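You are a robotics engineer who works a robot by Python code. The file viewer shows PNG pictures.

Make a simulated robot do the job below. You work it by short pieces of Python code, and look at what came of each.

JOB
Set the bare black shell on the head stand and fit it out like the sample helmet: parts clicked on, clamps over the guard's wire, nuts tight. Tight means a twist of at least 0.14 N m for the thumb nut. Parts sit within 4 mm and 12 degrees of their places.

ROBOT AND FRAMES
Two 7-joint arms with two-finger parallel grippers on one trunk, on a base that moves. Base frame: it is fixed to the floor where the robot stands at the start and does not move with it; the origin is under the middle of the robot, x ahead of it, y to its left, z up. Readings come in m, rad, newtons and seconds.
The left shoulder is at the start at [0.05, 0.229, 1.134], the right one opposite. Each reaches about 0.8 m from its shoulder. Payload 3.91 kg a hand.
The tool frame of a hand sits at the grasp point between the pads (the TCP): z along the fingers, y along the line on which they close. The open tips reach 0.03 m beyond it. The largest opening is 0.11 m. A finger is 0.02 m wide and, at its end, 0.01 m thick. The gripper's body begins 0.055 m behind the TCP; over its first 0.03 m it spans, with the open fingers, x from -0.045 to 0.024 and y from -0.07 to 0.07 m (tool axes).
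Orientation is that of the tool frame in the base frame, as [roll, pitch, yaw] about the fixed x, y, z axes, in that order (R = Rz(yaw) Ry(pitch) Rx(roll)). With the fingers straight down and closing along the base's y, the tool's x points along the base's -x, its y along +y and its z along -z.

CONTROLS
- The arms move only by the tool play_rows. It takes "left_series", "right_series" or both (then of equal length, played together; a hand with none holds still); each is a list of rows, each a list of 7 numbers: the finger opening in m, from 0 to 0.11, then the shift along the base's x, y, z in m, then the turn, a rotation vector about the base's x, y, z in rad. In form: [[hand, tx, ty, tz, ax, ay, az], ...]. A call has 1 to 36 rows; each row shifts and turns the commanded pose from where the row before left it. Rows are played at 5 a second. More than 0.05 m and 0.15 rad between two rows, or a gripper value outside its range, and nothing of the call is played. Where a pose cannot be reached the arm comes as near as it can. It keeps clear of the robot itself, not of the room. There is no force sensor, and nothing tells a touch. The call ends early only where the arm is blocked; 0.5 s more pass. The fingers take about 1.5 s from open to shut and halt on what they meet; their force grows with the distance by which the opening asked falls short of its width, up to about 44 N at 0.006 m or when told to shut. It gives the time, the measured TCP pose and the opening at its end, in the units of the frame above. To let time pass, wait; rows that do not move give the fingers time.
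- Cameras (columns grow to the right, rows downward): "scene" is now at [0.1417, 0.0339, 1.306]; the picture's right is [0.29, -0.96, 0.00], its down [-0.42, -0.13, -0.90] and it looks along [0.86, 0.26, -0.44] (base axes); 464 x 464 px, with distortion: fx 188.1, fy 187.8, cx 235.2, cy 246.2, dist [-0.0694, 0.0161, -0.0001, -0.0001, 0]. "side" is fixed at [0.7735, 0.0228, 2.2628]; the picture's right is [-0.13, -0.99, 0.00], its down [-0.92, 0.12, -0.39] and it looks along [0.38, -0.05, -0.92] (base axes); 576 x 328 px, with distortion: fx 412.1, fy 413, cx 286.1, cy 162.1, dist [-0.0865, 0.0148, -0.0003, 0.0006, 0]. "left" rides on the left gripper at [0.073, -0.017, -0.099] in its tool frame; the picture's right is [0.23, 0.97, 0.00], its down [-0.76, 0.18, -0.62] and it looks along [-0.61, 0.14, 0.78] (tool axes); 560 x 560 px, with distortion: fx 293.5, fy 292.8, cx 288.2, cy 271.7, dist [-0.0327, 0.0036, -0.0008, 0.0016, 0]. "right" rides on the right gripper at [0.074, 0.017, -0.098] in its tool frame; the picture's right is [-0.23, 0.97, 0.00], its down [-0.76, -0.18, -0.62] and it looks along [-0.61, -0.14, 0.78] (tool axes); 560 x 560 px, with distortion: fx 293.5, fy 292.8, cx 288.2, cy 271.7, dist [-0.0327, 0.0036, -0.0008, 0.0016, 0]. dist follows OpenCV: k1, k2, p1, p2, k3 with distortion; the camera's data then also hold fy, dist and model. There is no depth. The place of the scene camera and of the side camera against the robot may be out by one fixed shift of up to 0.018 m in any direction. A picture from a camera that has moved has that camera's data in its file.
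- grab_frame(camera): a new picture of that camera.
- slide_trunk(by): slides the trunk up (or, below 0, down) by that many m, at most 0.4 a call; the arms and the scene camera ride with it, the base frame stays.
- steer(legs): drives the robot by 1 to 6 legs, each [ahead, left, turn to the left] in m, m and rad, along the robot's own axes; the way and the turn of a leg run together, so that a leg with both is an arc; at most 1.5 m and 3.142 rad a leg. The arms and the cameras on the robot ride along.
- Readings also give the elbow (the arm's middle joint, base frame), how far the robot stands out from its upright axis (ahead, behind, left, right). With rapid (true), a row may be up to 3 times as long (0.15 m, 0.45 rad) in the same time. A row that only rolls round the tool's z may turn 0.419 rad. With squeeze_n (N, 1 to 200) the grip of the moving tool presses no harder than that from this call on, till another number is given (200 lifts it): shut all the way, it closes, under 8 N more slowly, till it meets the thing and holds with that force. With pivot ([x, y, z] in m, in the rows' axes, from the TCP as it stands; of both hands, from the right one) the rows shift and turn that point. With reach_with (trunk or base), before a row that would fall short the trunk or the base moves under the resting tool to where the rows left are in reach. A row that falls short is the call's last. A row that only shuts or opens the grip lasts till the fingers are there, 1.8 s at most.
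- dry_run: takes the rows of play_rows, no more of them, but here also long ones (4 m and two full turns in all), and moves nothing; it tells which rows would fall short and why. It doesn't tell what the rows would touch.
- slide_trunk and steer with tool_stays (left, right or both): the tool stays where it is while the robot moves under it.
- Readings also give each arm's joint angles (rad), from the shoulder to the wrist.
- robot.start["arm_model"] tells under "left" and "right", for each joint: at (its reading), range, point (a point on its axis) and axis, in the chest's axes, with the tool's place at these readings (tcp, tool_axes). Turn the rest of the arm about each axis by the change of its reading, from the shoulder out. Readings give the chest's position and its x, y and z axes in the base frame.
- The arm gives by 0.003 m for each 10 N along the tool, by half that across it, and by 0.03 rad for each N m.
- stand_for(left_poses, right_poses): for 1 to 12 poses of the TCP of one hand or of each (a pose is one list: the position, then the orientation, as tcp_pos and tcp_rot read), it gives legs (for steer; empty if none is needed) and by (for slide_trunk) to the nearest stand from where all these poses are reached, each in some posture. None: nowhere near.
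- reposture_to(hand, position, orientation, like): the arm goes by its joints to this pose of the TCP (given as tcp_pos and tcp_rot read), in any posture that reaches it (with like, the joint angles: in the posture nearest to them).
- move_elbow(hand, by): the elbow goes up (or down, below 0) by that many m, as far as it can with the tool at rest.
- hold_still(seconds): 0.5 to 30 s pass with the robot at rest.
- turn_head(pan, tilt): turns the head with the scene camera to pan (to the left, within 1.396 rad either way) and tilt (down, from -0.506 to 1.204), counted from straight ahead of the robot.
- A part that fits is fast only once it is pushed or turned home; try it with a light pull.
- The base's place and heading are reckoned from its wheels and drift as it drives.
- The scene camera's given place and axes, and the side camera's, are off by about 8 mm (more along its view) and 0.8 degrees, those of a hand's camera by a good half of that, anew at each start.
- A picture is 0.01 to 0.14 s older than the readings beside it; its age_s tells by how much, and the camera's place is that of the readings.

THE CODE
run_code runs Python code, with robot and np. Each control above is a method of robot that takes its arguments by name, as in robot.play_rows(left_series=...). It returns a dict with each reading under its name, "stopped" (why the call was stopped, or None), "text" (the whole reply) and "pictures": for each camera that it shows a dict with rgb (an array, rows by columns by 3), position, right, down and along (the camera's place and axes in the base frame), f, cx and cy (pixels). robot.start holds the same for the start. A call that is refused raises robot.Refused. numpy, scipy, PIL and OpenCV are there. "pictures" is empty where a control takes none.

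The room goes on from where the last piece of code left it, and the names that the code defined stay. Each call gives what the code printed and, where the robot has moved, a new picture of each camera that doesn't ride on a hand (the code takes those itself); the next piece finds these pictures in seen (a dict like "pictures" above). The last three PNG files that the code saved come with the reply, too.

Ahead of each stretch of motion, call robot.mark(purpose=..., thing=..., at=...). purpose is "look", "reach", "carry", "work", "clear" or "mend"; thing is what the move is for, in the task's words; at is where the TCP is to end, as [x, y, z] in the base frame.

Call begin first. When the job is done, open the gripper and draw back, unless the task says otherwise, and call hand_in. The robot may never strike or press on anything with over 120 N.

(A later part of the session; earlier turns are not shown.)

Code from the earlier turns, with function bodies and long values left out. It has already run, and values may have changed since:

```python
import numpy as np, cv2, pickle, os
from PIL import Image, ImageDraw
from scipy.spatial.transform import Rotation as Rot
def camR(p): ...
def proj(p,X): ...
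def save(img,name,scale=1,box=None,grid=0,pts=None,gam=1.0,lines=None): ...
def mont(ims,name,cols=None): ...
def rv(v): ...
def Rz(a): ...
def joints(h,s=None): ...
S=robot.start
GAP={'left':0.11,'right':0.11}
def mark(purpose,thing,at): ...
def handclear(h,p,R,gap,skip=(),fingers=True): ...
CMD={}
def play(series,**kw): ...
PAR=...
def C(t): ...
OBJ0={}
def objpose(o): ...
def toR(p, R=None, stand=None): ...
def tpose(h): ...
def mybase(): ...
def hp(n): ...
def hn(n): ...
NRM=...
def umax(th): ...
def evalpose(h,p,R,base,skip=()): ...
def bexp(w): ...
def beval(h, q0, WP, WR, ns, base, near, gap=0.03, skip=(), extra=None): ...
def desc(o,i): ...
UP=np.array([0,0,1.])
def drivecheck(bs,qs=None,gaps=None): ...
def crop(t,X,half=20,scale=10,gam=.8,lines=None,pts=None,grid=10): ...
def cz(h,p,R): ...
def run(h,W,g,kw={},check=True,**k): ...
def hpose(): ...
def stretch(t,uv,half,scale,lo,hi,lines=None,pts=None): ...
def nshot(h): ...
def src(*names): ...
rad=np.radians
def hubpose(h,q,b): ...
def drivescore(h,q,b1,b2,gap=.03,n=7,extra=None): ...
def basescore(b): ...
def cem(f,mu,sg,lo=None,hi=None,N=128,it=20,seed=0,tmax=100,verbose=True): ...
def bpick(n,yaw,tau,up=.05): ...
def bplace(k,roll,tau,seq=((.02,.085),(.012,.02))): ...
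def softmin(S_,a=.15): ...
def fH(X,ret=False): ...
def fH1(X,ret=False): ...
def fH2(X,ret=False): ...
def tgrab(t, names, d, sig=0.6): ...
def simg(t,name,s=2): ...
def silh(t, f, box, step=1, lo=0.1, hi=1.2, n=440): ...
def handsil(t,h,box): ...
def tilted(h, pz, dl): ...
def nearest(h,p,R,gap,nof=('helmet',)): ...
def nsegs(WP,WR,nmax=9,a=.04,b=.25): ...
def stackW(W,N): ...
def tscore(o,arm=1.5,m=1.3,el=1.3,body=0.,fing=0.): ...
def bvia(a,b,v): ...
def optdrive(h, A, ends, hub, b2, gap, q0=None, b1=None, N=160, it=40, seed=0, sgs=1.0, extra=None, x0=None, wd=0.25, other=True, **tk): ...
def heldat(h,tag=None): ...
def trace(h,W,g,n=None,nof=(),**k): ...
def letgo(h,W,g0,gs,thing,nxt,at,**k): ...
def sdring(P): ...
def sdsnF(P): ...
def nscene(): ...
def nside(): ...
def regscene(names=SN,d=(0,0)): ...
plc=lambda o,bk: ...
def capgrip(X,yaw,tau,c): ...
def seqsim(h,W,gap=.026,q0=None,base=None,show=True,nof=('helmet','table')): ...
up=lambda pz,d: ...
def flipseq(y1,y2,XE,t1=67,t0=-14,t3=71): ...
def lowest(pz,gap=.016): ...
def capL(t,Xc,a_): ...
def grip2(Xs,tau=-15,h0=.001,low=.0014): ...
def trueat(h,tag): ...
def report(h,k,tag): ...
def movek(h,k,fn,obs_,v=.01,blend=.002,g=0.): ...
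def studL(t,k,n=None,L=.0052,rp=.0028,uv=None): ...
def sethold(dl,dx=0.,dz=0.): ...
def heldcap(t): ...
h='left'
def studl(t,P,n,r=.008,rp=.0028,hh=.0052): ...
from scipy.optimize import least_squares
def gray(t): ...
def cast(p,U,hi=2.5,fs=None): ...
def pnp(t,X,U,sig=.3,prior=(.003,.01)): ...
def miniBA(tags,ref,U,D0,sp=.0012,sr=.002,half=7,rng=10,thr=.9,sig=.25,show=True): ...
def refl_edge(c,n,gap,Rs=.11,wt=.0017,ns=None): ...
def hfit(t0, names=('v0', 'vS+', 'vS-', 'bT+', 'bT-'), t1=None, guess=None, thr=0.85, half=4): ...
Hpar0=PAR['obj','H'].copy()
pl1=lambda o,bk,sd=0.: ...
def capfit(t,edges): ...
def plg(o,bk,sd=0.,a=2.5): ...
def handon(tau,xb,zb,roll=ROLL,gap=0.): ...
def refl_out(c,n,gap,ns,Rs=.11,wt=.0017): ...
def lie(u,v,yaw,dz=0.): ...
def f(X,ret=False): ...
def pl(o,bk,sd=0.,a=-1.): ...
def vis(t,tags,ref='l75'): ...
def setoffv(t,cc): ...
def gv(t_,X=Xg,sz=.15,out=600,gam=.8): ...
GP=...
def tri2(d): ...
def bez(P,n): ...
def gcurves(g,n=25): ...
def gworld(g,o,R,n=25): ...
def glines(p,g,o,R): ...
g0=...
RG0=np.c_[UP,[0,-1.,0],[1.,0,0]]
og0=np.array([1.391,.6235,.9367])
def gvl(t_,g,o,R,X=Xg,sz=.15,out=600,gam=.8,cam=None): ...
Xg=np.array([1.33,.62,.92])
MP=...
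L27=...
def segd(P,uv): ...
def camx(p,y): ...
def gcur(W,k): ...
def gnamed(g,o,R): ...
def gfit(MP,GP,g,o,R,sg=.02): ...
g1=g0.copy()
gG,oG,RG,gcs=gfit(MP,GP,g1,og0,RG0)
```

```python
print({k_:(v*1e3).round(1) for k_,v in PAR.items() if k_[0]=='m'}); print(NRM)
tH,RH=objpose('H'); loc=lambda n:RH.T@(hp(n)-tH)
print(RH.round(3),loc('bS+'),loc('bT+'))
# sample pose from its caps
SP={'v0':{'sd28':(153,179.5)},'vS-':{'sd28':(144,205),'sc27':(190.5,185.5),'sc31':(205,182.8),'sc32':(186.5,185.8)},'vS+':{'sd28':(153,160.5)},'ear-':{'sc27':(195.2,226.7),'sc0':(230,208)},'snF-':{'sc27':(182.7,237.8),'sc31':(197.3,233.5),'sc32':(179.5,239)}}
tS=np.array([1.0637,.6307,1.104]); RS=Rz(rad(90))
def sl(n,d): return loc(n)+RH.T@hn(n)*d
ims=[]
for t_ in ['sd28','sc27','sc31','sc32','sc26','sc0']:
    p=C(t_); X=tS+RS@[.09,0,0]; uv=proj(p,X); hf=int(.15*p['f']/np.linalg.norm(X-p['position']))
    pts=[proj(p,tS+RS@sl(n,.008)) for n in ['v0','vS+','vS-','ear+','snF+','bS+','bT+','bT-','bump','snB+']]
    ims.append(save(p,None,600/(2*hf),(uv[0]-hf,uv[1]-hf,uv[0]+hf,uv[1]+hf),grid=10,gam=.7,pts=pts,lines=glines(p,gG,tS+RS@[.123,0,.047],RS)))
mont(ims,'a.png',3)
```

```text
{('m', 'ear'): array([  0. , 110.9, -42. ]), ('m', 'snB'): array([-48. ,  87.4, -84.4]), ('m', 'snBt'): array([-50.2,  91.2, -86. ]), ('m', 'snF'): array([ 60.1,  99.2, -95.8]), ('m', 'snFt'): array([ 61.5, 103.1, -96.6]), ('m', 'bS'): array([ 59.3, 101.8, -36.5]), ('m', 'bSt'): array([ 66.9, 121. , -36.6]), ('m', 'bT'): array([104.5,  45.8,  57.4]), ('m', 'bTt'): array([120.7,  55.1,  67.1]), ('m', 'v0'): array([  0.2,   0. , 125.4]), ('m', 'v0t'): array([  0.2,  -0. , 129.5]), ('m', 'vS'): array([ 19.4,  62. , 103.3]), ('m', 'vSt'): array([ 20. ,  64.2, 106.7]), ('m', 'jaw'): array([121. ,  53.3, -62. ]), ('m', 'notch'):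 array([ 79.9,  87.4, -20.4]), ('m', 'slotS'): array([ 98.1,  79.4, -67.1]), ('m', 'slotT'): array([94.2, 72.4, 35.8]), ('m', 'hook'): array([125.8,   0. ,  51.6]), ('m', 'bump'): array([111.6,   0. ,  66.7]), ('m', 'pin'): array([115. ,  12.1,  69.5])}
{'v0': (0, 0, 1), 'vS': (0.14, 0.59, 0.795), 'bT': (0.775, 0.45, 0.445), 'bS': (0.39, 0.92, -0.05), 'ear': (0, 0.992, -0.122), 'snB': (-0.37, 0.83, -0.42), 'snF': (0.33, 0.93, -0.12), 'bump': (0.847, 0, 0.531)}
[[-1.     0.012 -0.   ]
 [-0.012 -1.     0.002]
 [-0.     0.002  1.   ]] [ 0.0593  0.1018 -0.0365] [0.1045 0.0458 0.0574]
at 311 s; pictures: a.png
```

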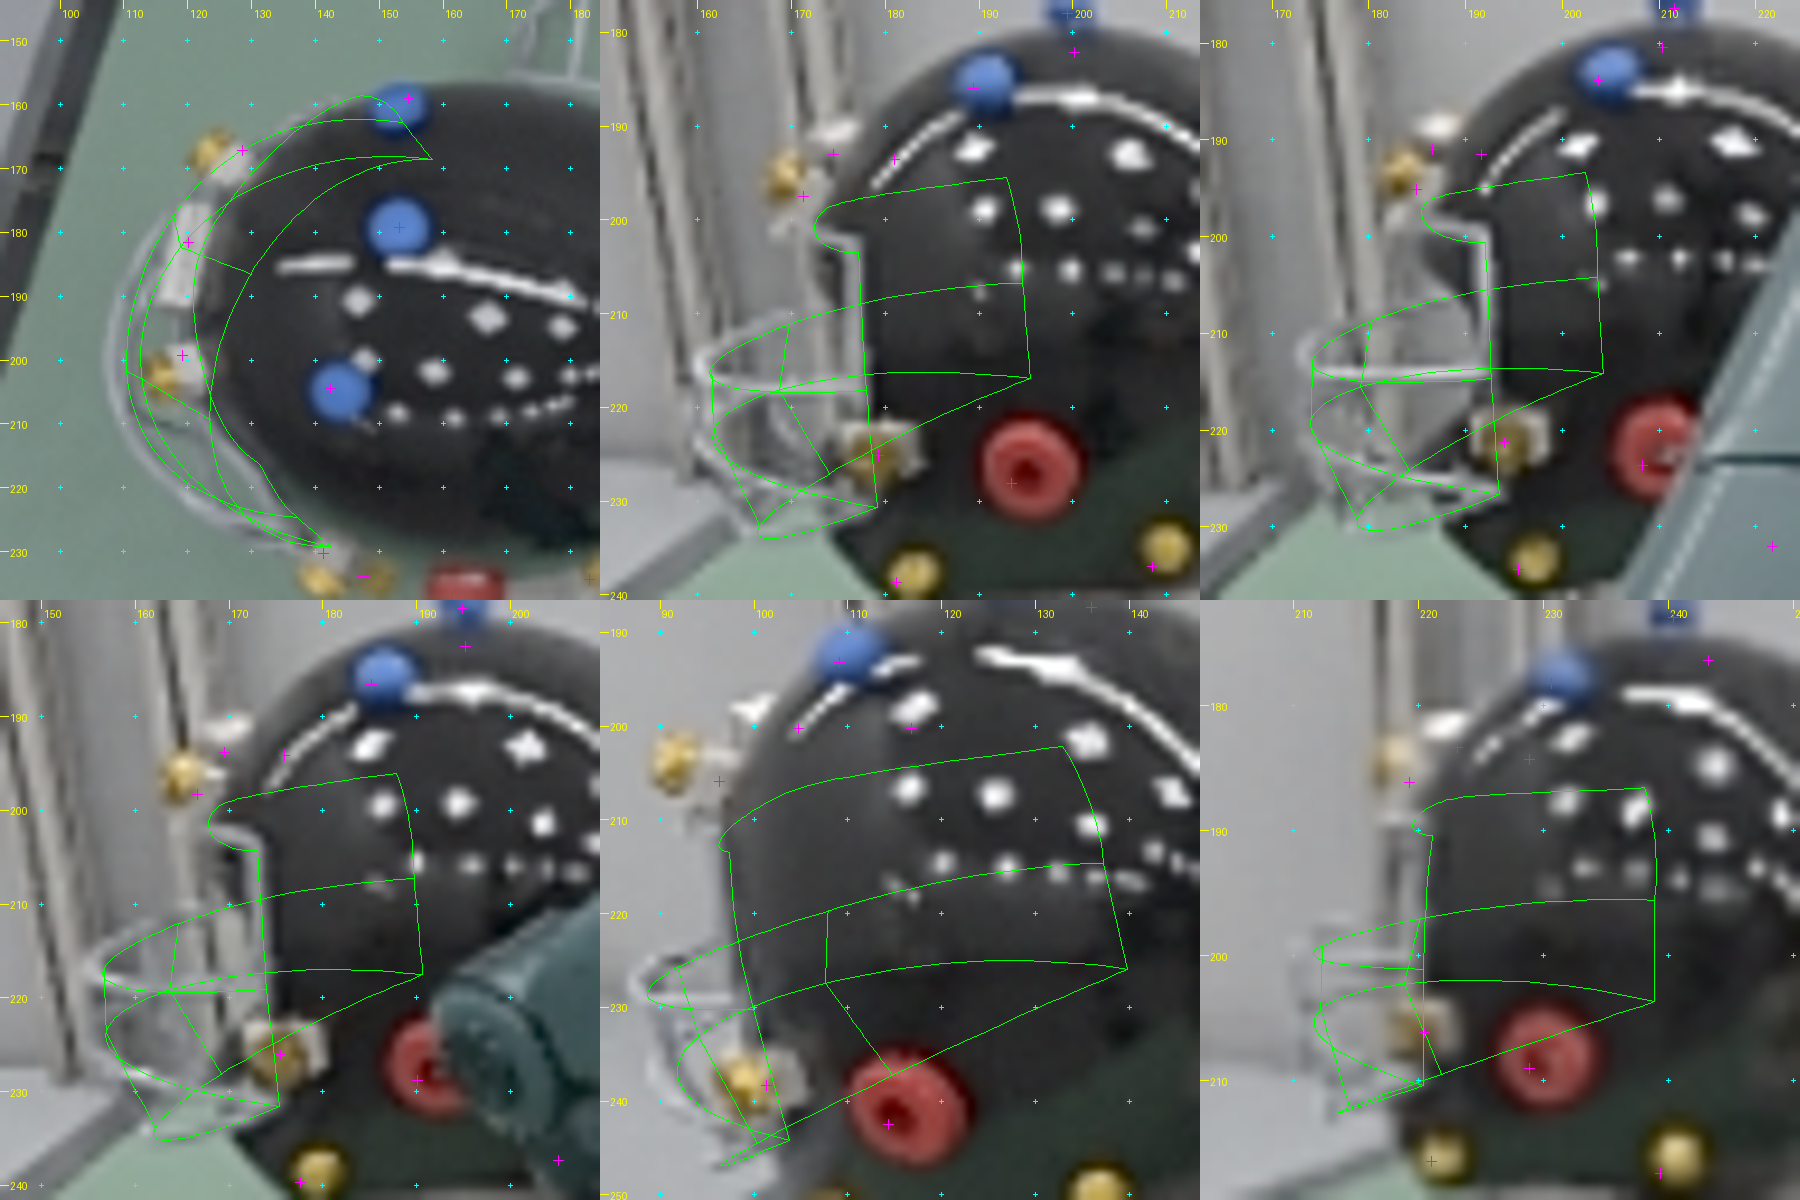

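```python
open('lib27.py','w').write(L27)
import re,glob
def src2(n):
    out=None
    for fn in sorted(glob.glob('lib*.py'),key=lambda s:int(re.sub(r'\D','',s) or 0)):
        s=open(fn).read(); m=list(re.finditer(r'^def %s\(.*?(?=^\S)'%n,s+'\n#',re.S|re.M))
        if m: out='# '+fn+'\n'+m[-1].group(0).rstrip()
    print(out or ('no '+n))
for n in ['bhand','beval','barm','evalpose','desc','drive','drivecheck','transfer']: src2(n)
print(S['trunk travel left (down, up)'],S['stands out'])
```

```text
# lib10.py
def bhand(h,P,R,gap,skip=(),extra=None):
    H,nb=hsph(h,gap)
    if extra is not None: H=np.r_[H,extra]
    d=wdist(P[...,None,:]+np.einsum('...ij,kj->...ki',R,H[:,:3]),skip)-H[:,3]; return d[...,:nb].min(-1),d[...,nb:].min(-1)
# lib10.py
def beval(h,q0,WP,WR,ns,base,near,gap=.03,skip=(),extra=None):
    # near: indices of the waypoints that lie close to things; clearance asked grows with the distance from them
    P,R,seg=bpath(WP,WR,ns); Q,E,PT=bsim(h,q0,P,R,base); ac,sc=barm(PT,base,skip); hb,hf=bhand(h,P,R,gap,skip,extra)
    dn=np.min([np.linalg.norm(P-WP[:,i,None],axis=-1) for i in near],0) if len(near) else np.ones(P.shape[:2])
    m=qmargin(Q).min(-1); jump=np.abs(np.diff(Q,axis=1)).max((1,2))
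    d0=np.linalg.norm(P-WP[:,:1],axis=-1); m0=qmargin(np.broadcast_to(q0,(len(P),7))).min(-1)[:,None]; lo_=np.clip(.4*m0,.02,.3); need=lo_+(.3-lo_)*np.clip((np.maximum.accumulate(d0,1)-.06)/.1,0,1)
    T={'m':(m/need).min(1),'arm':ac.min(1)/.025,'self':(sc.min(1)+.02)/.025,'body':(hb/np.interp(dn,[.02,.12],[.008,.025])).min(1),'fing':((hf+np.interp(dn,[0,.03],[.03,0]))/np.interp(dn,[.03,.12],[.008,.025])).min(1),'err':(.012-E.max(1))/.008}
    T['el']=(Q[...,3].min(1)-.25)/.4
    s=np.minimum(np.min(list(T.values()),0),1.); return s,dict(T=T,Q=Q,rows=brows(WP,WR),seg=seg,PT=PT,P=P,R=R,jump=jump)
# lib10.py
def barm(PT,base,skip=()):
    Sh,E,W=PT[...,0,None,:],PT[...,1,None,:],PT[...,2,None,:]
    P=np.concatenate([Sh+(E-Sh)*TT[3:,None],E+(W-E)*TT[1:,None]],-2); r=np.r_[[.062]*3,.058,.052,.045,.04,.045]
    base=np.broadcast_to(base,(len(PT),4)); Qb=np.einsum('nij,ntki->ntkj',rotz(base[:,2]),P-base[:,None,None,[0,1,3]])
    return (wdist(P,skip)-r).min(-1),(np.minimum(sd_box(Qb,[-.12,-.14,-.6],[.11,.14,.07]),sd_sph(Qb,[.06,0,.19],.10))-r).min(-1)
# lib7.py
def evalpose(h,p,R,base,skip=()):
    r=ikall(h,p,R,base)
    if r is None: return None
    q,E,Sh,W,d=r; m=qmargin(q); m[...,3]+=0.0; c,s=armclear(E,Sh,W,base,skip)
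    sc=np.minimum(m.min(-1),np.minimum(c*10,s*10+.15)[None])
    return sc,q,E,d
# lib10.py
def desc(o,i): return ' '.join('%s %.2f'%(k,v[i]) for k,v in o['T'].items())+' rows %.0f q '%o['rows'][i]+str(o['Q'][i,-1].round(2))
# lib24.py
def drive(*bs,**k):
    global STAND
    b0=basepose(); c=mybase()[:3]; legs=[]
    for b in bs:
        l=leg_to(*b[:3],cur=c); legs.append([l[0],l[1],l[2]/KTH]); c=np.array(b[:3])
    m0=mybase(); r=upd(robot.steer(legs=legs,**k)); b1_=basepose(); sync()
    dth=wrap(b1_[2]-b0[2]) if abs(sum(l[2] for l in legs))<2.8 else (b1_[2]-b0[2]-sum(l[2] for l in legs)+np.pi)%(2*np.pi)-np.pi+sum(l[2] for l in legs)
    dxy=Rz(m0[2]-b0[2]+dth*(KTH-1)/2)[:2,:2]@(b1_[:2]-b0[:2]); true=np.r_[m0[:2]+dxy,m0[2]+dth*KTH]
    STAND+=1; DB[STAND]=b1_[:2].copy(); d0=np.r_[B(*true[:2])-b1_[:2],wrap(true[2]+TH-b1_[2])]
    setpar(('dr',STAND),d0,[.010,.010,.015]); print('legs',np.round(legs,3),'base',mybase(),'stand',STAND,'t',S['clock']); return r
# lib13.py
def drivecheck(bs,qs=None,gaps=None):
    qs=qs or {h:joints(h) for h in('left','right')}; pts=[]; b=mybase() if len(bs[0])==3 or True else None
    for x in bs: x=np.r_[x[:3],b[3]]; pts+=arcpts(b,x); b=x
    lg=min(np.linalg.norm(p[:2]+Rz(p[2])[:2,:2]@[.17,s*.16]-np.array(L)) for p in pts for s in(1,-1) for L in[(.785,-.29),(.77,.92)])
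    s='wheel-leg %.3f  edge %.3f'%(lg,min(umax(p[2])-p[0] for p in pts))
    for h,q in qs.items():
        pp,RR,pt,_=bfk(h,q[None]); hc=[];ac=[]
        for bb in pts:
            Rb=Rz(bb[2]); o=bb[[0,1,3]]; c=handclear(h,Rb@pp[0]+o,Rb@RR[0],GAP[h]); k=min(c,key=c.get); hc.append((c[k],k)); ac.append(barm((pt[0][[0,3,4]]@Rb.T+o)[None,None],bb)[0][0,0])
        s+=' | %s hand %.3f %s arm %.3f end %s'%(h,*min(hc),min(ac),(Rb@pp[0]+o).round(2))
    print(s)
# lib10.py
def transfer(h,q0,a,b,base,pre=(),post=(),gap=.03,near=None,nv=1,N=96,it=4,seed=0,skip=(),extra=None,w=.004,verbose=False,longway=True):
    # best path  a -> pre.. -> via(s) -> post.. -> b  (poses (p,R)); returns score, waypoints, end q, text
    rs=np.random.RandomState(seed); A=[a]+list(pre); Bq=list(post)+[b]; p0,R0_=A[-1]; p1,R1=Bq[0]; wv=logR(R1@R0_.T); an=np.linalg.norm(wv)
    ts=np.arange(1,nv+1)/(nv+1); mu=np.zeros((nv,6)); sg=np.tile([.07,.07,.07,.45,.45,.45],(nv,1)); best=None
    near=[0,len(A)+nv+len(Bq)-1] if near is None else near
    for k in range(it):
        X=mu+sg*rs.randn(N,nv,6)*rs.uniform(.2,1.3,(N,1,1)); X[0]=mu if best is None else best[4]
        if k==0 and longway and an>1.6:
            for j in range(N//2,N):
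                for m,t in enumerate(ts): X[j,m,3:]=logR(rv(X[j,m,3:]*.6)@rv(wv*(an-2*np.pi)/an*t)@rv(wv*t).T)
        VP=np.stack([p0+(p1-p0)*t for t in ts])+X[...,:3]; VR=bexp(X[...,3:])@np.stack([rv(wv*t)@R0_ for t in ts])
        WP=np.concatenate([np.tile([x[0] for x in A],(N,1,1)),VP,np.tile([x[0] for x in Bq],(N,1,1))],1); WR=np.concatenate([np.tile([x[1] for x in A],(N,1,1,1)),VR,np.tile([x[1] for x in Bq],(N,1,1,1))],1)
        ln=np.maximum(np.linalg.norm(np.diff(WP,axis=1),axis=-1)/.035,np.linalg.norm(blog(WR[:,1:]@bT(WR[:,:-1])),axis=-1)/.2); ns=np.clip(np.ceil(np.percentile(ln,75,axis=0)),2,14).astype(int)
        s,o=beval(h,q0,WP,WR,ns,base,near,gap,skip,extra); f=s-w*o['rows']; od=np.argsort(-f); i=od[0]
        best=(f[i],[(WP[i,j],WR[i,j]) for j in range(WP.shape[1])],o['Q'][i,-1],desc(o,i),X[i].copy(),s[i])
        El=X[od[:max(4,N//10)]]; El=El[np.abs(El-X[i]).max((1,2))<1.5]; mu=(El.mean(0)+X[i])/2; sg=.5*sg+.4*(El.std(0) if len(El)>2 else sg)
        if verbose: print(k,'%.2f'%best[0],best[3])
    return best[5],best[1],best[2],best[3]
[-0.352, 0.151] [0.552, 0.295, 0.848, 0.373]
at 311 s; pictures: none, as the robot has not moved
```

```python
L27+='''
def ggrip(side,phi,psi=0.,dep=.012,yoff=0.):
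    # tool pose in the guard's frame; phi: fingers tipped toward the brow (from -x); side: camera toward +-y
    c=np.array([(gG[16]+gG[22])/2-.001,yoff,(gG[17]+gG[23])/2]); z=np.array([-np.cos(phi),0,np.sin(phi)]); x=np.array([0,side,0.]); y=np.cross(z,x); R=np.c_[x,y,z]@Rot.from_rotvec([0,psi,0]).as_matrix()
    return c-R[:,2]*dep,R
def gtool(o,R,gp): return o+R@gp[0],R@gp[1]
def gextra(gp,n=7):
    P=np.concatenate([v[::max(1,len(v)//n)] for v in gcurves(gG).values()]); return np.c_[(P-gp[0])@gp[1],np.full(len(P),.004)]
'''
exec(L27)
res=[]
for hh,ths in (('left',(-50,-65,-80,-90)),('right',(65,80,90))):
  for side in(1,-1):
    for phi in(0,10,20):
      for psi in(-25,0,25):
        p,R=gtool(oG,RG,ggrip(side,rad(phi),rad(psi))); best=(-9,)
        for th in ths:
          for v in np.arange(.35,.85,.05):
            for z in(1.15,1.22,1.275):
              b=np.array([umax(rad(th))-.008,v,rad(th),z])
              if basescore(b[None])[0]<.4: continue
              r=evalpose(hh,p,R,b)
              if r is None: continue
              sc,q,E,d=r; i,j=np.unravel_index(sc.argmax(),sc.shape)
              if sc[i,j]>best[0]: best=(sc[i,j],th,round(v,2),z,q[i,j].round(2),round(d,3))
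        c=handclear(hh,p,R,.056); print(hh,side,phi,psi,'%.2f'%best[0],*best[1:],'hand %.3f'%min(c.values()),min(c,key=c.get))
```

```text
left 1 0 -25 0.78 -90 0.55 1.275 [ 2.19  1.2   1.77  1.09  0.47  0.85 -1.8 ] 0.542 hand 0.049 sample
left 1 0 0 0.62 -90 0.6 1.275 [-0.    1.95 -1.85  1.09  0.36  0.88 -1.9 ] 0.542 hand 0.048 sample
left 1 0 25 0.65 -90 0.8 1.275 [ 0.39  1.92 -1.57  1.1   0.08  0.8  -1.64] 0.542 hand 0.048 sample
left 1 10 -25 0.76 -90 0.55 1.275 [ 2.03  1.11  1.8   1.29  0.78  0.64 -1.96] 0.511 hand 0.036 sample
left 1 10 0 0.55 -90 0.55 1.275 [ 0.01  1.98 -2.01  1.25  0.71  0.69 -2.25] 0.518 hand 0.033 sample
left 1 10 25 0.59 -80 0.8 1.275 [-0.43  1.98 -0.84  1.18  0.32  0.57 -1.79] 0.53 hand 0.033 sample
left 1 20 -25 0.56 -80 0.35 1.275 [-0.    1.89 -1.98  1.15  0.14  0.32 -1.83] 0.534 hand 0.024 sample
left 1 20 0 0.32 -90 0.55 1.275 [-0.03  2.03 -1.97  1.43 -2.05 -0.49  0.51] 0.488 hand 0.013 sample
left 1 20 25 0.50 -90 0.8 1.275 [ 0.21  2.04 -1.52  1.45  0.69  0.31 -2.31] 0.483 hand 0.013 sample
left -1 0 -25 0.65 -90 0.8 1.275 [ 0.39  1.92 -1.57  1.1   0.08  0.8   1.51] 0.542 hand 0.048 sample
left -1 0 0 0.62 -90 0.6 1.275 [-0.    1.95 -1.85  1.09  0.36  0.88  1.24] 0.542 hand 0.048 sample
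left -1 0 25 0.78 -90 0.55 1.275 [2.19 1.2  1.77 1.09 0.47 0.85 1.34] 0.542 hand 0.049 sample
left -1 10 -25 0.59 -80 0.8 1.275 [-0.43  1.98 -0.84  1.18  0.32  0.57  1.35] 0.53 hand 0.033 sample
left -1 10 0 0.55 -90 0.55 1.275 [ 0.01  1.98 -2.01  1.25  0.71  0.69  0.89] 0.518 hand 0.033 sample
left -1 10 25 0.76 -90 0.55 1.275 [2.03 1.11 1.8  1.29 0.78 0.64 1.18] 0.511 hand 0.036 sample
left -1 20 -25 0.50 -90 0.8 1.275 [ 0.21  2.04 -1.52  1.45  0.69  0.31  0.84] 0.483 hand 0.013 sample
left -1 20 0 0.32 -90 0.55 1.275 [-0.03  2.03 -1.97  1.43 -2.05 -0.49 -2.63] 0.488 hand 0.013 sample
left -1 20 25 0.56 -80 0.35 1.275 [-0.    1.89 -1.98  1.15  0.14  0.32  1.32] 0.534 hand 0.024 sample
right 1 0 -25 0.78 80 0.45 1.275 [-0.18  1.78 -0.73  0.95 -0.29  0.87  1.76] 0.56 hand 0.049 sample
right 1 0 0 0.62 90 0.5 1.275 [ 0.    1.95 -1.29  1.09 -0.36  0.88  1.9 ] 0.542 hand 0.048 sample
right 1 0 25 0.55 90 0.6 1.275 [2.23 1.1  1.99 1.08 0.09 0.89 1.71] 0.544 hand 0.048 sample
right 1 10 -25 0.76 80 0.45 1.275 [ 0.32  1.81 -1.11  1.17 -0.58  0.62  1.89] 0.53 hand 0.036 sample
right 1 10 0 0.55 90 0.45 1.275 [-0.01  1.98 -1.13  1.25 -0.71  0.69  2.25] 0.518 hand 0.033 sample
right 1 10 25 0.54 90 0.6 1.275 [2.28 1.02 1.96 1.28 0.06 0.62 1.82] 0.513 hand 0.033 sample
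right 1 20 -25 0.56 80 0.35 1.275 [-0.5   1.82 -0.27  1.19  2.2  -0.42 -0.83] 0.528 hand 0.024 sample
right 1 20 0 0.32 90 0.45 1.275 [ 0.03  2.03 -1.17  1.43  2.05 -0.49 -0.51] 0.488 hand 0.013 sample
right 1 20 25 0.42 90 0.6 1.275 [ 2.43  0.99  1.95  1.44 -0.39  0.39  2.26] 0.485 hand 0.013 sample
right -1 0 -25 0.55 90 0.6 1.275 [ 2.23  1.1   1.99  1.08  0.09  0.89 -1.43] 0.544 hand 0.048 sample
right -1 0 0 0.62 90 0.5 1.275 [ 0.    1.95 -1.29  1.09 -0.36  0.88 -1.24] 0.542 hand 0.048 sample
right -1 0 25 0.78 80 0.45 1.275 [-0.18  1.78 -0.73  0.95 -0.29  0.87 -1.38] 0.56 hand 0.049 sample
right -1 10 -25 0.54 90 0.6 1.275 [ 2.28  1.02  1.96  1.28  0.06  0.62 -1.32] 0.513 hand 0.033 sample
right -1 10 0 0.55 90 0.45 1.275 [-0.01  1.98 -1.13  1.25 -0.71  0.69 -0.89] 0.518 hand 0.033 sample
right -1 10 25 0.76 80 0.45 1.275 [ 0.32  1.81 -1.11  1.17 -0.58  0.62 -1.25] 0.53 hand 0.036 sample
right -1 20 -25 0.42 90 0.6 1.275 [ 2.43  0.99  1.95  1.44 -0.39  0.39 -0.88] 0.485 hand 0.013 sample
right -1 20 0 0.32 90 0.45 1.275 [ 0.03  2.03 -1.17  1.43  2.05 -0.49  2.63] 0.488 hand 0.013 sample
right -1 20 25 0.56 80 0.35 1.275 [-0.5   1.82 -0.27  1.19  2.2  -0.42  2.31] 0.528 hand 0.024 sample
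at 311 s; pictures: none, as the robot has not moved
```

```python
SLV=np.array([.127,0,.0465])
def gplace(gp,out=0.,dz=0.,dy=0.,pitch=0.):
    t_,R_=objpose('H'); Rg=R_@Rot.from_rotvec([0,pitch,0]).as_matrix(); return gtool(t_+R_@(SLV+[out,dy,dz]),Rg,gp)
def bestq(hh,p,R,b,fam=lambda q:(q[...,0]>1.2)&(q[...,2]>.8)):
    r=evalpose(hh,p,R,b)
    if r is None: return -9,None
    sc,q,E,d=r; sc=np.where(fam(q),sc,-9); i,j=np.unravel_index(sc.argmax(),sc.shape); return sc[i,j],q[i,j]
for side in(1,-1):
  for phi,psi in((5,0),(5,-12*side),(5,-25*side)):
    gp=ggrip(side,rad(phi),rad(psi))
    for th in(-67,-80):
      for z in(1.15,1.27):
        a=max([(bestq(h,*gtool(oG,RG,gp),np.array([umax(rad(th))-.008,v,rad(th),z]))+(v,)) for v in np.arange(.35,.7,.05)],key=lambda x:x[0])
        c=max([(bestq(h,*gplace(gp),np.array([u,v,rad(th),z]))+(u,v)) for u in np.arange(-.1,.3,.05) for v in np.arange(.1,.7,.1)],key=lambda x:x[0]+.5*x[2])
        print(side,phi,psi,th,z,'pick %.2f v %.2f'%(a[0],a[2]),None if a[1] is None else a[1].round(1),'| place %.2f (%.2f %.2f)'%(c[0],c[2],c[3]),c[1].round(1))
```

```text
1 5 0 -67 1.15 pick -0.03 v 0.45 [ 2.4  1.   1.7  0.9 -2.4 -1.2  1. ] | place 0.79 (-0.10 0.30) [ 1.3  0.4  1.8  1.4  0.6 -0.7 -0.3]
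1 5 0 -67 1.27 pick 0.36 v 0.50 [ 2.3  1.1  2.2  1.   0.4  0.9 -1.9] | place 0.50 (0.00 0.10) [ 2.4  1.4  2.1  1.4 -0.3 -1.5 -1.3]
1 5 0 -80 1.15 pick 0.12 v 0.50 [ 2.4  1.   1.3  1.1 -2.1 -1.3  0.9] | place 0.80 (-0.10 0.50) [ 1.3  0.4  1.7  1.3  0.9 -0.4 -0.6]
1 5 0 -80 1.27 pick 0.51 v 0.55 [ 2.5  1.1  1.8  1.1  0.7  0.9 -2.1] | place 0.53 (0.00 0.60) [ 1.2  0.1  2.   1.2  1.6 -0.6 -1.4]
1 5 -12 -67 1.15 pick 0.20 v 0.40 [ 2.5  1.   1.7  0.9  0.4  1.1 -2. ] | place 0.74 (-0.05 0.20) [ 1.2  0.4  1.8  1.6  0.6 -0.7 -0.2]
1 5 -12 -67 1.27 pick 0.52 v 0.40 [ 1.9  1.1  2.   0.9  0.7  0.9 -2.1] | place 0.54 (-0.05 0.40) [ 1.2  0.2  2.   1.2  1.6 -0.6 -1.4]
1 5 -12 -80 1.15 pick 0.35 v 0.50 [ 2.6  1.   1.5  1.1  0.6  1.  -2. ] | place 0.82 (-0.05 0.10) [ 2.1  1.2  1.7  1.4  0.2 -1.1 -0.8]
1 5 -12 -80 1.27 pick 0.67 v 0.45 [ 2.3  1.2  1.7  1.   0.8  0.9 -2.2] | place 0.55 (0.00 0.60) [ 1.2  0.1  2.   1.1  2.3 -0.6 -2. ]
1 5 -25 -67 1.15 pick 0.34 v 0.45 [ 2.3  0.8  1.9  1.   0.1  1.  -1.7] | place 0.79 (-0.10 0.20) [ 1.3  0.5  1.8  1.3  1.1 -0.3 -0.8]
1 5 -25 -67 1.27 pick 0.48 v 0.45 [ 1.8  0.9  2.1  1.   0.6  0.9 -1.8] | place 0.58 (-0.05 0.40) [ 1.2  0.2  2.   1.   2.2 -0.6 -2. ]
1 5 -25 -80 1.15 pick 0.41 v 0.55 [ 2.4  0.8  1.7  1.2  0.3  0.9 -1.7] | place 0.82 (-0.10 0.40) [ 1.3  0.5  1.7  1.2 -0.7  0.3  1. ]
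1 5 -25 -80 1.27 pick 0.70 v 0.45 [ 2.3  1.2  1.8  1.1  0.3  0.7 -1.8] | place 0.58 (0.05 0.10) [ 2.3  1.4  2.   1.6  0.4 -1.4 -1.2]
-1 5 0 -67 1.15 pick -0.03 v 0.45 [ 2.4  1.   1.7  0.9 -2.4 -1.2 -2.1] | place 0.65 (-0.05 0.10) [ 2.2  1.   1.9  1.5 -0.1 -1.3  2.2]
-1 5 0 -67 1.27 pick 0.36 v 0.50 [2.3 1.1 2.2 1.  0.4 0.9 1.2] | place 0.50 (0.00 0.10) [ 2.4  1.4  2.1  1.4 -0.3 -1.5  1.9]
-1 5 0 -80 1.15 pick 0.12 v 0.50 [ 2.4  1.   1.3  1.1 -2.1 -1.3 -2.3] | place 0.78 (-0.10 0.60) [ 1.3  0.4  1.8  1.   1.7 -0.3  1.5]
-1 5 0 -80 1.27 pick 0.51 v 0.55 [2.5 1.1 1.8 1.1 0.7 0.9 1. ] | place 0.53 (0.00 0.60) [ 1.2  0.1  2.   1.2  1.6 -0.6  1.7]
-1 5 12 -67 1.15 pick 0.20 v 0.40 [2.5 1.  1.7 0.9 0.4 1.1 1.2] | place 0.62 (0.00 0.10) [ 2.4  0.9  1.9  1.7  0.1 -1.3  2.1]
-1 5 12 -67 1.27 pick 0.52 v 0.40 [1.9 1.1 2.  0.9 0.7 0.9 1.1] | place 0.54 (-0.05 0.40) [ 1.2  0.2  2.   1.2  1.6 -0.6  1.8]
-1 5 12 -80 1.15 pick 0.35 v 0.50 [2.6 1.  1.5 1.1 0.6 1.  1.1] | place 0.79 (-0.10 0.50) [ 1.3  0.4  1.7  1.1 -1.1  0.2 -1.8]
-1 5 12 -80 1.27 pick 0.67 v 0.45 [2.3 1.2 1.7 1.  0.8 0.9 1. ] | place 0.55 (0.00 0.60) [ 1.2  0.1  2.   1.1  2.3 -0.6  1.1]
-1 5 25 -67 1.15 pick 0.34 v 0.45 [2.3 0.8 1.9 1.  0.1 1.  1.5] | place 0.78 (-0.10 0.20) [ 1.3  0.5  1.8  1.3 -2.1  0.3 -0.8]
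-1 5 25 -67 1.27 pick 0.48 v 0.45 [1.8 0.9 2.1 1.  0.6 0.9 1.3] | place 0.58 (-0.05 0.40) [ 1.2  0.2  2.   1.   2.2 -0.6  1.2]
-1 5 25 -80 1.15 pick 0.41 v 0.55 [2.4 0.8 1.7 1.2 0.3 0.9 1.4] | place 0.82 (-0.10 0.40) [ 1.3  0.5  1.7  1.2 -0.7  0.3 -2.2]
-1 5 25 -80 1.27 pick 0.70 v 0.45 [2.3 1.2 1.8 1.1 0.3 0.7 1.3] | place 0.58 (0.05 0.10) [ 2.3  1.4  2.   1.6  0.4 -1.4  2. ]
at 311 s; pictures: none, as the robot has not moved
```

```python
L27+='''
def optdrive2(h,A,ends,hub,b2,gap,q0=None,b1=None,N=160,it=40,seed=0,sgs=1.,extra=None,x0=None,wd=.25,other=True,skip=(),fixth=False,tmax=60,qend=None,**tk):
    # arm move at b1, trunk up (before the drive) or down (after it), drive, arm move at b2
    q0=joints(h) if q0 is None else q0; b1=mybase() if b1 is None else b1; oh='left' if h=='right' else 'right'; qo=joints(oh); zh=max(b1[3],b2[3])
    def f(X,ret=False):
        n=len(X); H=(hub[0]+X[:,:3],bexp(X[:,3:6])@hub[1]); Bb=np.c_[X[:,6:9],np.full(n,b2[3])]; B1_=np.tile(b1,(n,1))
        if fixth: Bb[:,2]=b2[2]
        W1=stackW(list(A)+[bvia(A[-1],H,X[:,9:15]),H],n); s1,o1=beval(h,q0,*W1,nsegs(*W1),b1,[0],gap,skip,extra); q=o1['Q'][:,-1]
        p,R,_=hubpose(h,q,Bb); W2=stackW([(p,R),bvia((p,R),ends[0],X[:,15:21])]+list(ends),n); s2,o2=beval(h,q,*W2,nsegs(*W2),Bb,[len(ends)+1],gap,skip,extra)
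        Ba=B1_.copy(); Ba[:,3]=zh; Bc=Bb.copy(); Bc[:,3]=zh
        dv=np.minimum(drivescore(h,q,Ba,Bc,gap,9,extra=extra),drivescore(h,q,B1_,Ba,gap,3,extra) if b1[3]<b2[3] else drivescore(h,q,Bc,Bb,gap,3,extra))
        Ss=[tscore(o1,**tk),tscore(o2,**tk)]+[np.minimum(1,x) for x in(dv/1.1,basescore(Bb))]
        if other: Ss.append(np.minimum(1,drivescore(oh,np.tile(qo,(n,1)),Ba,Bc,GAP[oh],4)))
        if qend is not None: Ss.append(np.minimum(1,qend(o2['Q'][:,-1],Bb)))
        dl=np.linalg.norm(b1[:2]-Bb[:,:2],axis=1)+.25*np.abs(b1[2]-Bb[:,2])
        if ret:
            print(desc(o1,0));print(desc(o2,0));print(np.array(Ss)[:,0].round(2),'b2',Bb[0].round(3),'drive %.2f'%dl[0],'hub',H[0][0].round(3),'->',p[0].round(3))
            return dict(W1=list(zip(W1[0][0],W1[1][0])),W2=list(zip(W2[0][0],W2[1][0])),b2=Bb[0],q=q[0],qe=o2['Q'][0,-1],x=X[0],s=np.min(Ss))
        return softmin(Ss,.3)-.006*(o1['rows']+o2['rows'])-wd*dl
    mu=np.r_[np.zeros(6),b2[:3],np.zeros(12)] if x0 is None else x0; sg=np.r_[[.04]*3,[.2]*3,.04,.05,.12,([.025]*3+[.12]*3)*2]*sgs
    x,_=cem(f,mu,sg,N=N,it=it,seed=seed,tmax=tmax); return f(x[None],True)
def shiftb(pz,b_from,b_to):
    Q=Rz(b_to[2]-b_from[2]); return Q@(pz[0]-b_from[[0,1,3]])+b_to[[0,1,3]],Q@pz[1]
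'''
exec(L27); open('lib27.py','w').write(L27)
gp=ggrip(1,rad(5),rad(-12)); PK=gtool(oG,RG,gp); HV=(PK[0]-PK[1][:,2]*.06,PK[1])
print(PK[0].round(3),PK[1].round(2))
A=[tpose(h)]+[cz(h,*pl(*x)) for x in [(.007,.025),(.010,.06),(.018,.115)]]
b2=np.array([.515,.48,rad(-80),1.268]); b1=mybase()
hub=shiftb((HV[0]+np.array([-.05,-.05,.25]),Rot.from_rotvec([0,-.5,0]).as_matrix()@HV[1]),b2,b1); print(hub[0])
P1=optdrive2(h,A,[HV,PK],hub,b2,.056,body=.3,fing=.3,it=40,tmax=80)
```

```text
[1.302 0.621 1.009] [[ 0.03 -0.99  0.11]
 [-0.98 -0.    0.2 ]
 [-0.2  -0.11 -0.97]]
[0.8525 0.6445 1.1807]
cem 40 its best 0.019
m 0.06 arm 1.60 self 7.45 body 0.81 fing -0.26 err 1.48 el 2.10 rows 18 q [ 2.87  0.73  0.92  1.09  0.9   1.94 -1.7 ]
m 1.61 arm 1.50 self 7.56 body 1.44 fing 0.78 err 1.49 el 1.59 rows 9 q [ 1.98  1.11  1.98  0.89  0.75  0.94 -2.05]
[0.04 1.   1.   1.   1.  ] b2 [ 0.5    0.433 -1.234  1.268] drive 0.36 hub [0.785 0.653 1.195] -> [1.141 0.643 1.332]
at 311 s; pictures: none, as the robot has not moved
```

```python
_,qx=seqsim(h,A,.024,show=False); print(qx.round(2))
PP=[]
for i,(d,a) in enumerate([((-.1,-.15,.27),-.9),((-.15,-.2,.25),-1.3),((-.05,-.15,.28),-.6)]):
    hub=shiftb((HV[0]+np.array(d),Rot.from_rotvec([0,a,0]).as_matrix()@HV[1]),b2,b1)
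    PP.append(optdrive2(h,[A[-1]],[HV,PK],hub,b2,.04,q0=qx,body=.3,fing=.6,it=35,tmax=40,seed=i))
```

```text
[ 2.63  1.16  1.81  1.56  2.24  1.66 -0.66]
cem 35 its best 0.743
m 1.30 arm 3.44 self 5.46 body 2.33 fing 0.44 err 1.50 el 3.53 rows 16 q [ 2.23  0.33  1.1   1.7   1.26  1.62 -1.28]
m 1.59 arm 1.50 self 5.98 body 2.13 fing 2.78 err 1.49 el 1.78 rows 10 q [ 1.88  1.13  1.87  0.96  0.98  0.99 -2.12]
[1. 1. 1. 1. 1.] b2 [ 0.503  0.486 -1.364  1.268] drive 0.40 hub [0.805 0.516 1.179] -> [1.158 0.473 1.315]
cem 35 its best 0.752
m 1.30 arm 3.19 self 5.20 body 2.42 fing 0.45 err 1.49 el 3.70 rows 11 q [ 2.41  0.27  1.29  1.79  1.38  1.62 -0.86]
m 1.37 arm 1.50 self 5.74 body 2.08 fing 2.58 err 1.49 el 1.66 rows 14 q [ 1.97  1.16  1.89  0.91  0.86  0.96 -2.08]
[1. 1. 1. 1. 1.] b2 [ 0.499  0.464 -1.329  1.268] drive 0.39 hub [0.811 0.453 1.165] -> [1.15  0.411 1.302]
cem 35 its best 0.744
m 1.33 arm 3.67 self 5.01 body 2.87 fing 0.44 err 1.49 el 3.64 rows 12 q [ 2.4   0.24  1.13  1.75  1.49  1.61 -0.87]
m 1.44 arm 1.50 self 5.54 body 1.94 fing 2.59 err 1.49 el 1.82 rows 14 q [ 1.84  1.08  1.9   0.98  1.01  0.99 -2.12]
[1. 1. 1. 1. 1.] b2 [ 0.504  0.483 -1.327  1.268] drive 0.40 hub [0.825 0.474 1.23 ] -> [1.172 0.45  1.367]
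at 311 s; pictures: none, as the robot has not moved
```

```python
P1=PP[1]
mark('clear','yellow snap cap',toR(A[-1][0]))
play({h:[[.024,0,0,0,0,0,0]]},squeeze_n=200); t=nshot(h)
mont([stretch(t,(290,252),36,10,0,120)],'a.png')
W=[tpose(h)]+A[1:]+P1['W1'][1:]; gs=[.024,.024,.026,.04,.056]; print(len(W)); trace(h,W,gs)
drivecheck([P1['b2']],qs={'right':joints('right')})
```

```text
6
0 [1.009 0.454 0.98 ] {'table': (22.1, [81, -17, -108]), 'sample': (6.0, [24, 61, -102]), 'helmet': (4.9, [-10, -22, 30])}
1 [0.97  0.475 0.981] {'table': (22.9, [81, -17, -108]), 'sample': (12.7, [24, 61, -78]), 'helmet': (8.3, [-10, 23, 30])}
2 [0.931 0.493 0.983] {'table': (25.6, [81, -17, -108]), 'sample': (28.5, [24, 61, -55]), 'helmet': (22.8, [-10, -24, 30])}
3 [0.909 0.476 0.995] {'helmet': (11.8, [-10, -25, 30])}
4 [0.893 0.456 1.007] {'helmet': (11.1, [-10, 26, 30])}
5 [0.876 0.436 1.019] {'helmet': (10.0, [10, 28, 30])}
6 [0.86  0.416 1.032] {'helmet': (9.0, [10, 29, 30])}
7 [0.846 0.405 1.047] {'helmet': (17.4, [-10, -20, 30])}
8 [0.837 0.404 1.064] {'helmet': (25.0, [10, 32, 30])}
9 [0.831 0.413 1.084] {'helmet': (20.4, [10, 33, 30])}
10 [0.826 0.423 1.105] {'helmet': (24.8, [10, 34, 30])}
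11 [0.821 0.433 1.125] {'helmet': (30.7, [10, 36, 30])}
12 [0.816 0.443 1.145] {'helmet': (34.4, [10, 37, 30])}
13 [0.812 0.45  1.159] {}
14 [0.811 0.453 1.165] {}
wheel-leg 0.588  edge 0.022 | right hand 0.155 sample arm 0.138 end [ 0.52 -0.05  1.19]
at 311 s; pictures: scene, side, a.png
```

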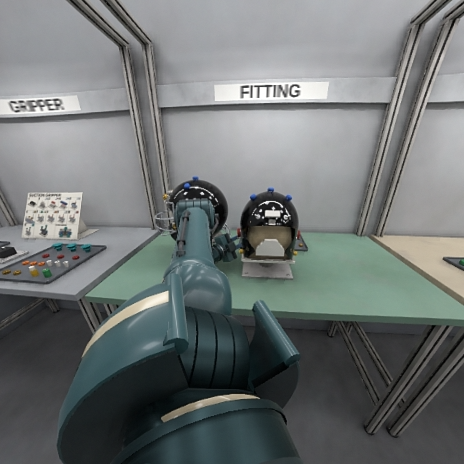

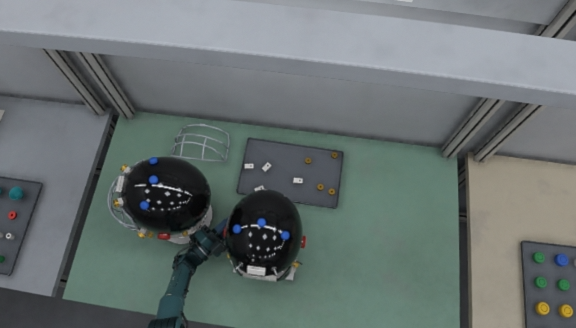

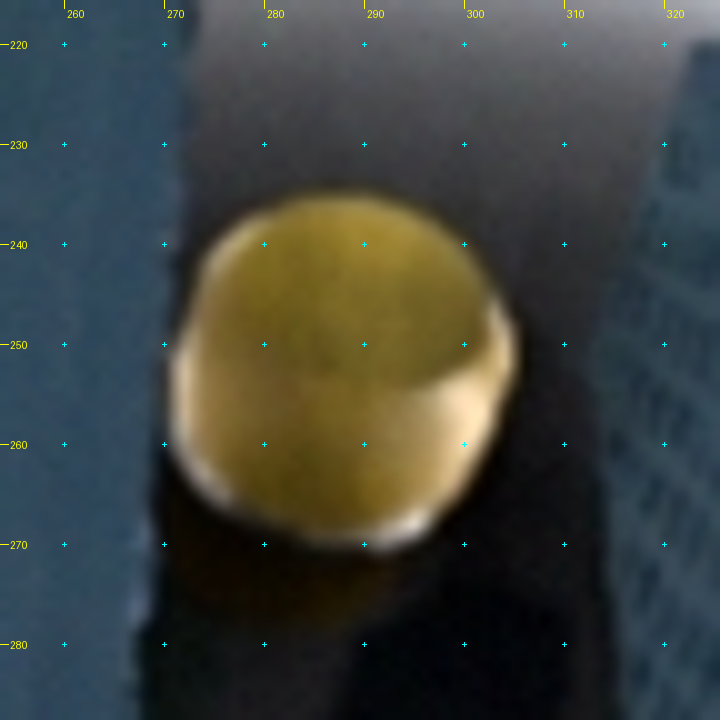

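```python
W1=list(P1['W1']); print(W1[1][0]); W1[1]=(W1[1][0]+[-.018,.045,.012],W1[1][1])
W=[tpose(h)]+A[1:]+W1[1:]; trace(h,W,gs); _=seqsim(h,W,.04)
```

```text
[0.8405 0.3935 1.0458]
0 [1.009 0.454 0.98 ] {'table': (22.1, [81, -17, -108]), 'sample': (6.0, [24, 61, -102]), 'helmet': (4.9, [-10, -22, 30])}
1 [0.97  0.475 0.981] {'table': (22.9, [81, -17, -108]), 'sample': (12.7, [24, 61, -78]), 'helmet': (8.2, [-10, 23, 30])}
2 [0.931 0.494 0.983] {'table': (25.6, [81, -17, -108]), 'sample': (28.2, [24, 61, -55]), 'helmet': (24.2, [-10, -24, 30])}
3 [0.906 0.486 0.997] {'helmet': (21.5, [-10, -25, 30])}
4 [0.886 0.475 1.012] {'helmet': (17.0, [-10, 26, 30])}
5 [0.866 0.463 1.026] {'helmet': (19.3, [10, 28, 30])}
6 [0.846 0.452 1.041] {'helmet': (36.4, [10, 29, 30])}
7 [0.83  0.444 1.057] {}
8 [0.822 0.441 1.074] {}
9 [0.819 0.443 1.092] {}
10 [0.817 0.446 1.111] {}
11 [0.815 0.448 1.129] {}
12 [0.813 0.451 1.147] {}
13 [0.812 0.452 1.16 ] {}
14 [0.811 0.453 1.165] {}
1 m 0.36 arm 0.040 self 9.04 err 1.5 [ 2.61  1.24  2.07  1.26  2.18  1.34 -0.62] {'table': (21.7, [81, -17, -108]), 'sample': (9.5, [24, 61, -102]), 'helmet': (6.8, [-45, -22, -57])}
2 m 0.34 arm 0.041 self 8.95 err 1.5 [ 2.62  1.19  1.96  1.39  2.22  1.47 -0.64] {'table': (22.5, [81, -17, -108]), 'sample': (14.5, [24, 61, -78]), 'helmet': (24.5, [-45, -22, -57])}
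3 m 0.33 arm 0.040 self 8.87 err 1.5 [ 2.63  1.15  1.82  1.56  2.24  1.66 -0.66] {'table': (22.0, [81, -17, -108]), 'sample': (27.0, [24, 61, -55])}
4 m 0.35 arm 0.074 self 6.22 err 1.5 [ 2.42  0.48  1.61  2.14  2.04  1.58 -0.88] {}
5 m 0.28 arm 0.138 self 5.36 err 1.5 [ 2.31  0.3   1.23  1.79  1.46  1.72 -0.88] {}
at 311 s; pictures: none, as the robot has not moved
```

```python
mark('reach','face guard',toR(PK[0]))
run(h,W,gs); t=nshot(h); print(t); simg(t,'a.png',2); x=hfit('sd15')
```

```text
left at [0.8079 0.4706 1.1649] meas-cmd mm [ 0.8  0.5 -0.6] deg [ 0.14  0.27 -0.12] gap 0.0615 q [ 2.31  0.32  1.23  1.78  1.46  1.72 -0.88] elb [0.57 0.31 1.33] cz 1.1326
l99
v0 [-0.4  0.4] 0.99 vS+ [-1.1  0.4] 0.97 vS- [0.1 0.4] 0.97 bT+ [-1.7  2.9] 0.99 bT- [0.9 2.3] 0.98 -> [-0.4  0.3] yaw -1.1
at 315 s; pictures: scene, side, a.png
```

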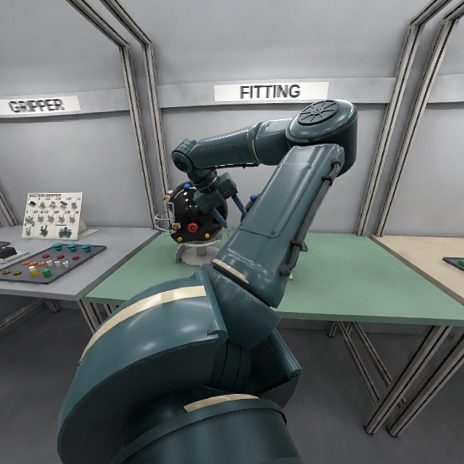

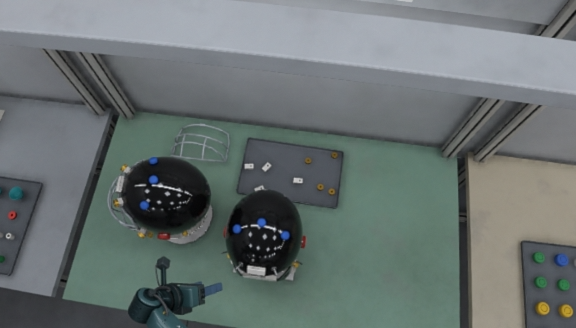

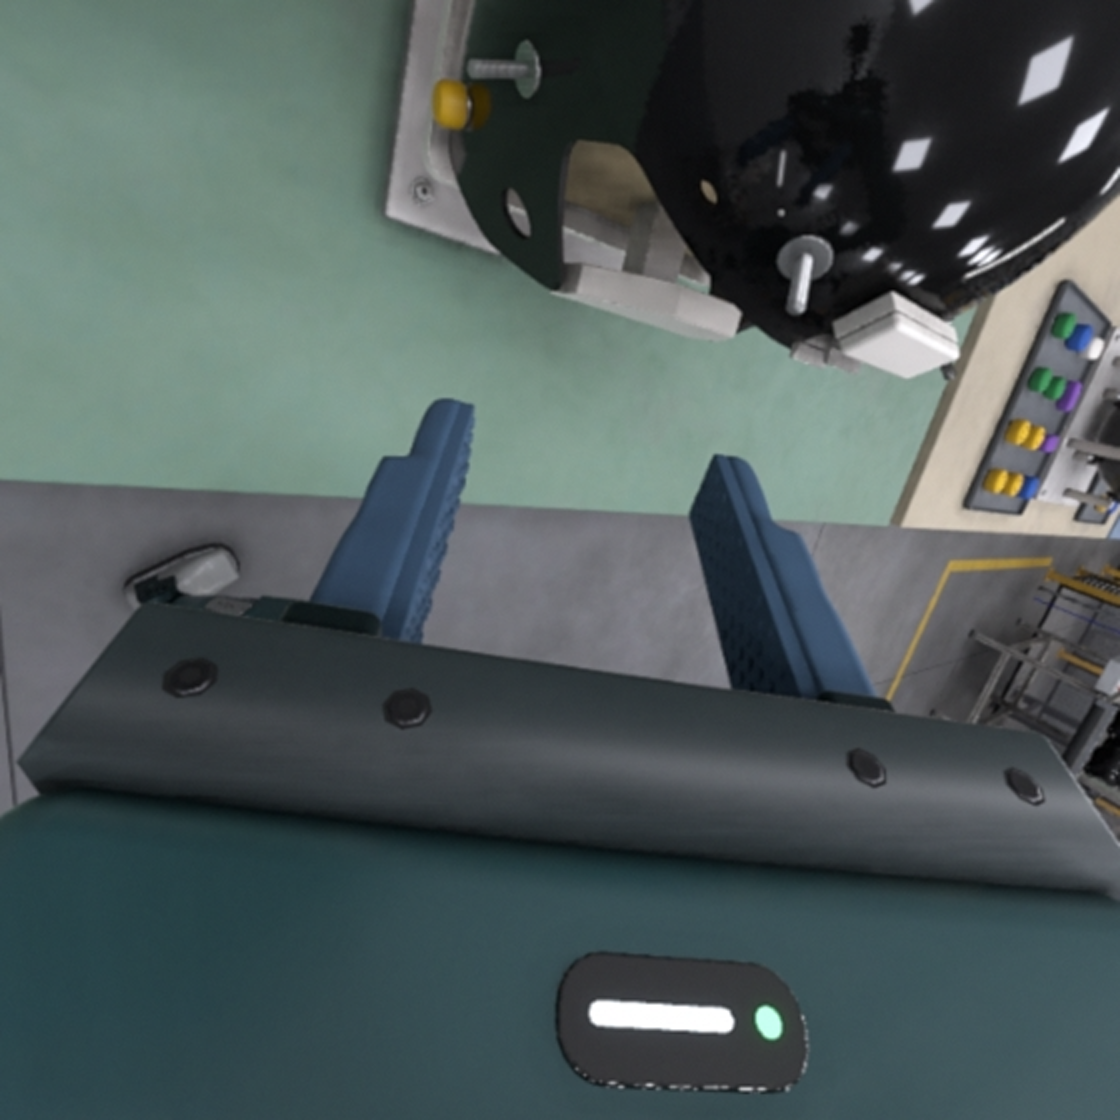

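```python
print(GAP,CMD['left'][0]); 
PAR['obj','H'][:]=Hpar0; PAR['obj','H'][:2]+=x[:2]; PAR['obj','H'][5]+=x[2]
p=C('l99'); names=['bT-','bTt-','bS-','bSt-','hook','notch-','slotS-','slotT-']
pts=[proj(p,hp(n)) for n in names]; print(dict(zip(names,np.round(pts,1).tolist())))
mont([crop('l99',(415,160),40,11,.8,pts=pts),crop('l99',(255,50),40,11,.7,pts=pts)],'a.png')
mont([stretch('l99',(414,176),22,20,40,230),stretch('r61',(301,192),22,20,40,230),stretch('r58',(302,262),26,17,40,230),stretch('r50',(178,282),22,20,40,255)],'b.png',2)
```

```text
{'left': 0.056, 'right': 0.057} [0.9008 0.2468 1.1655]
{'bT-': [398.9, 130.9], 'bTt-': [394.4, 156.2], 'bS-': [259.8, 35.3], 'bSt-': [232.3, 34.6], 'hook': [418.1, 179.7], 'notch-': [282.6, 73.6], 'slotS-': [255.4, 108.2], 'slotT-': [348.9, 98.7]}
at 315 s; pictures: a.png, b.png
```

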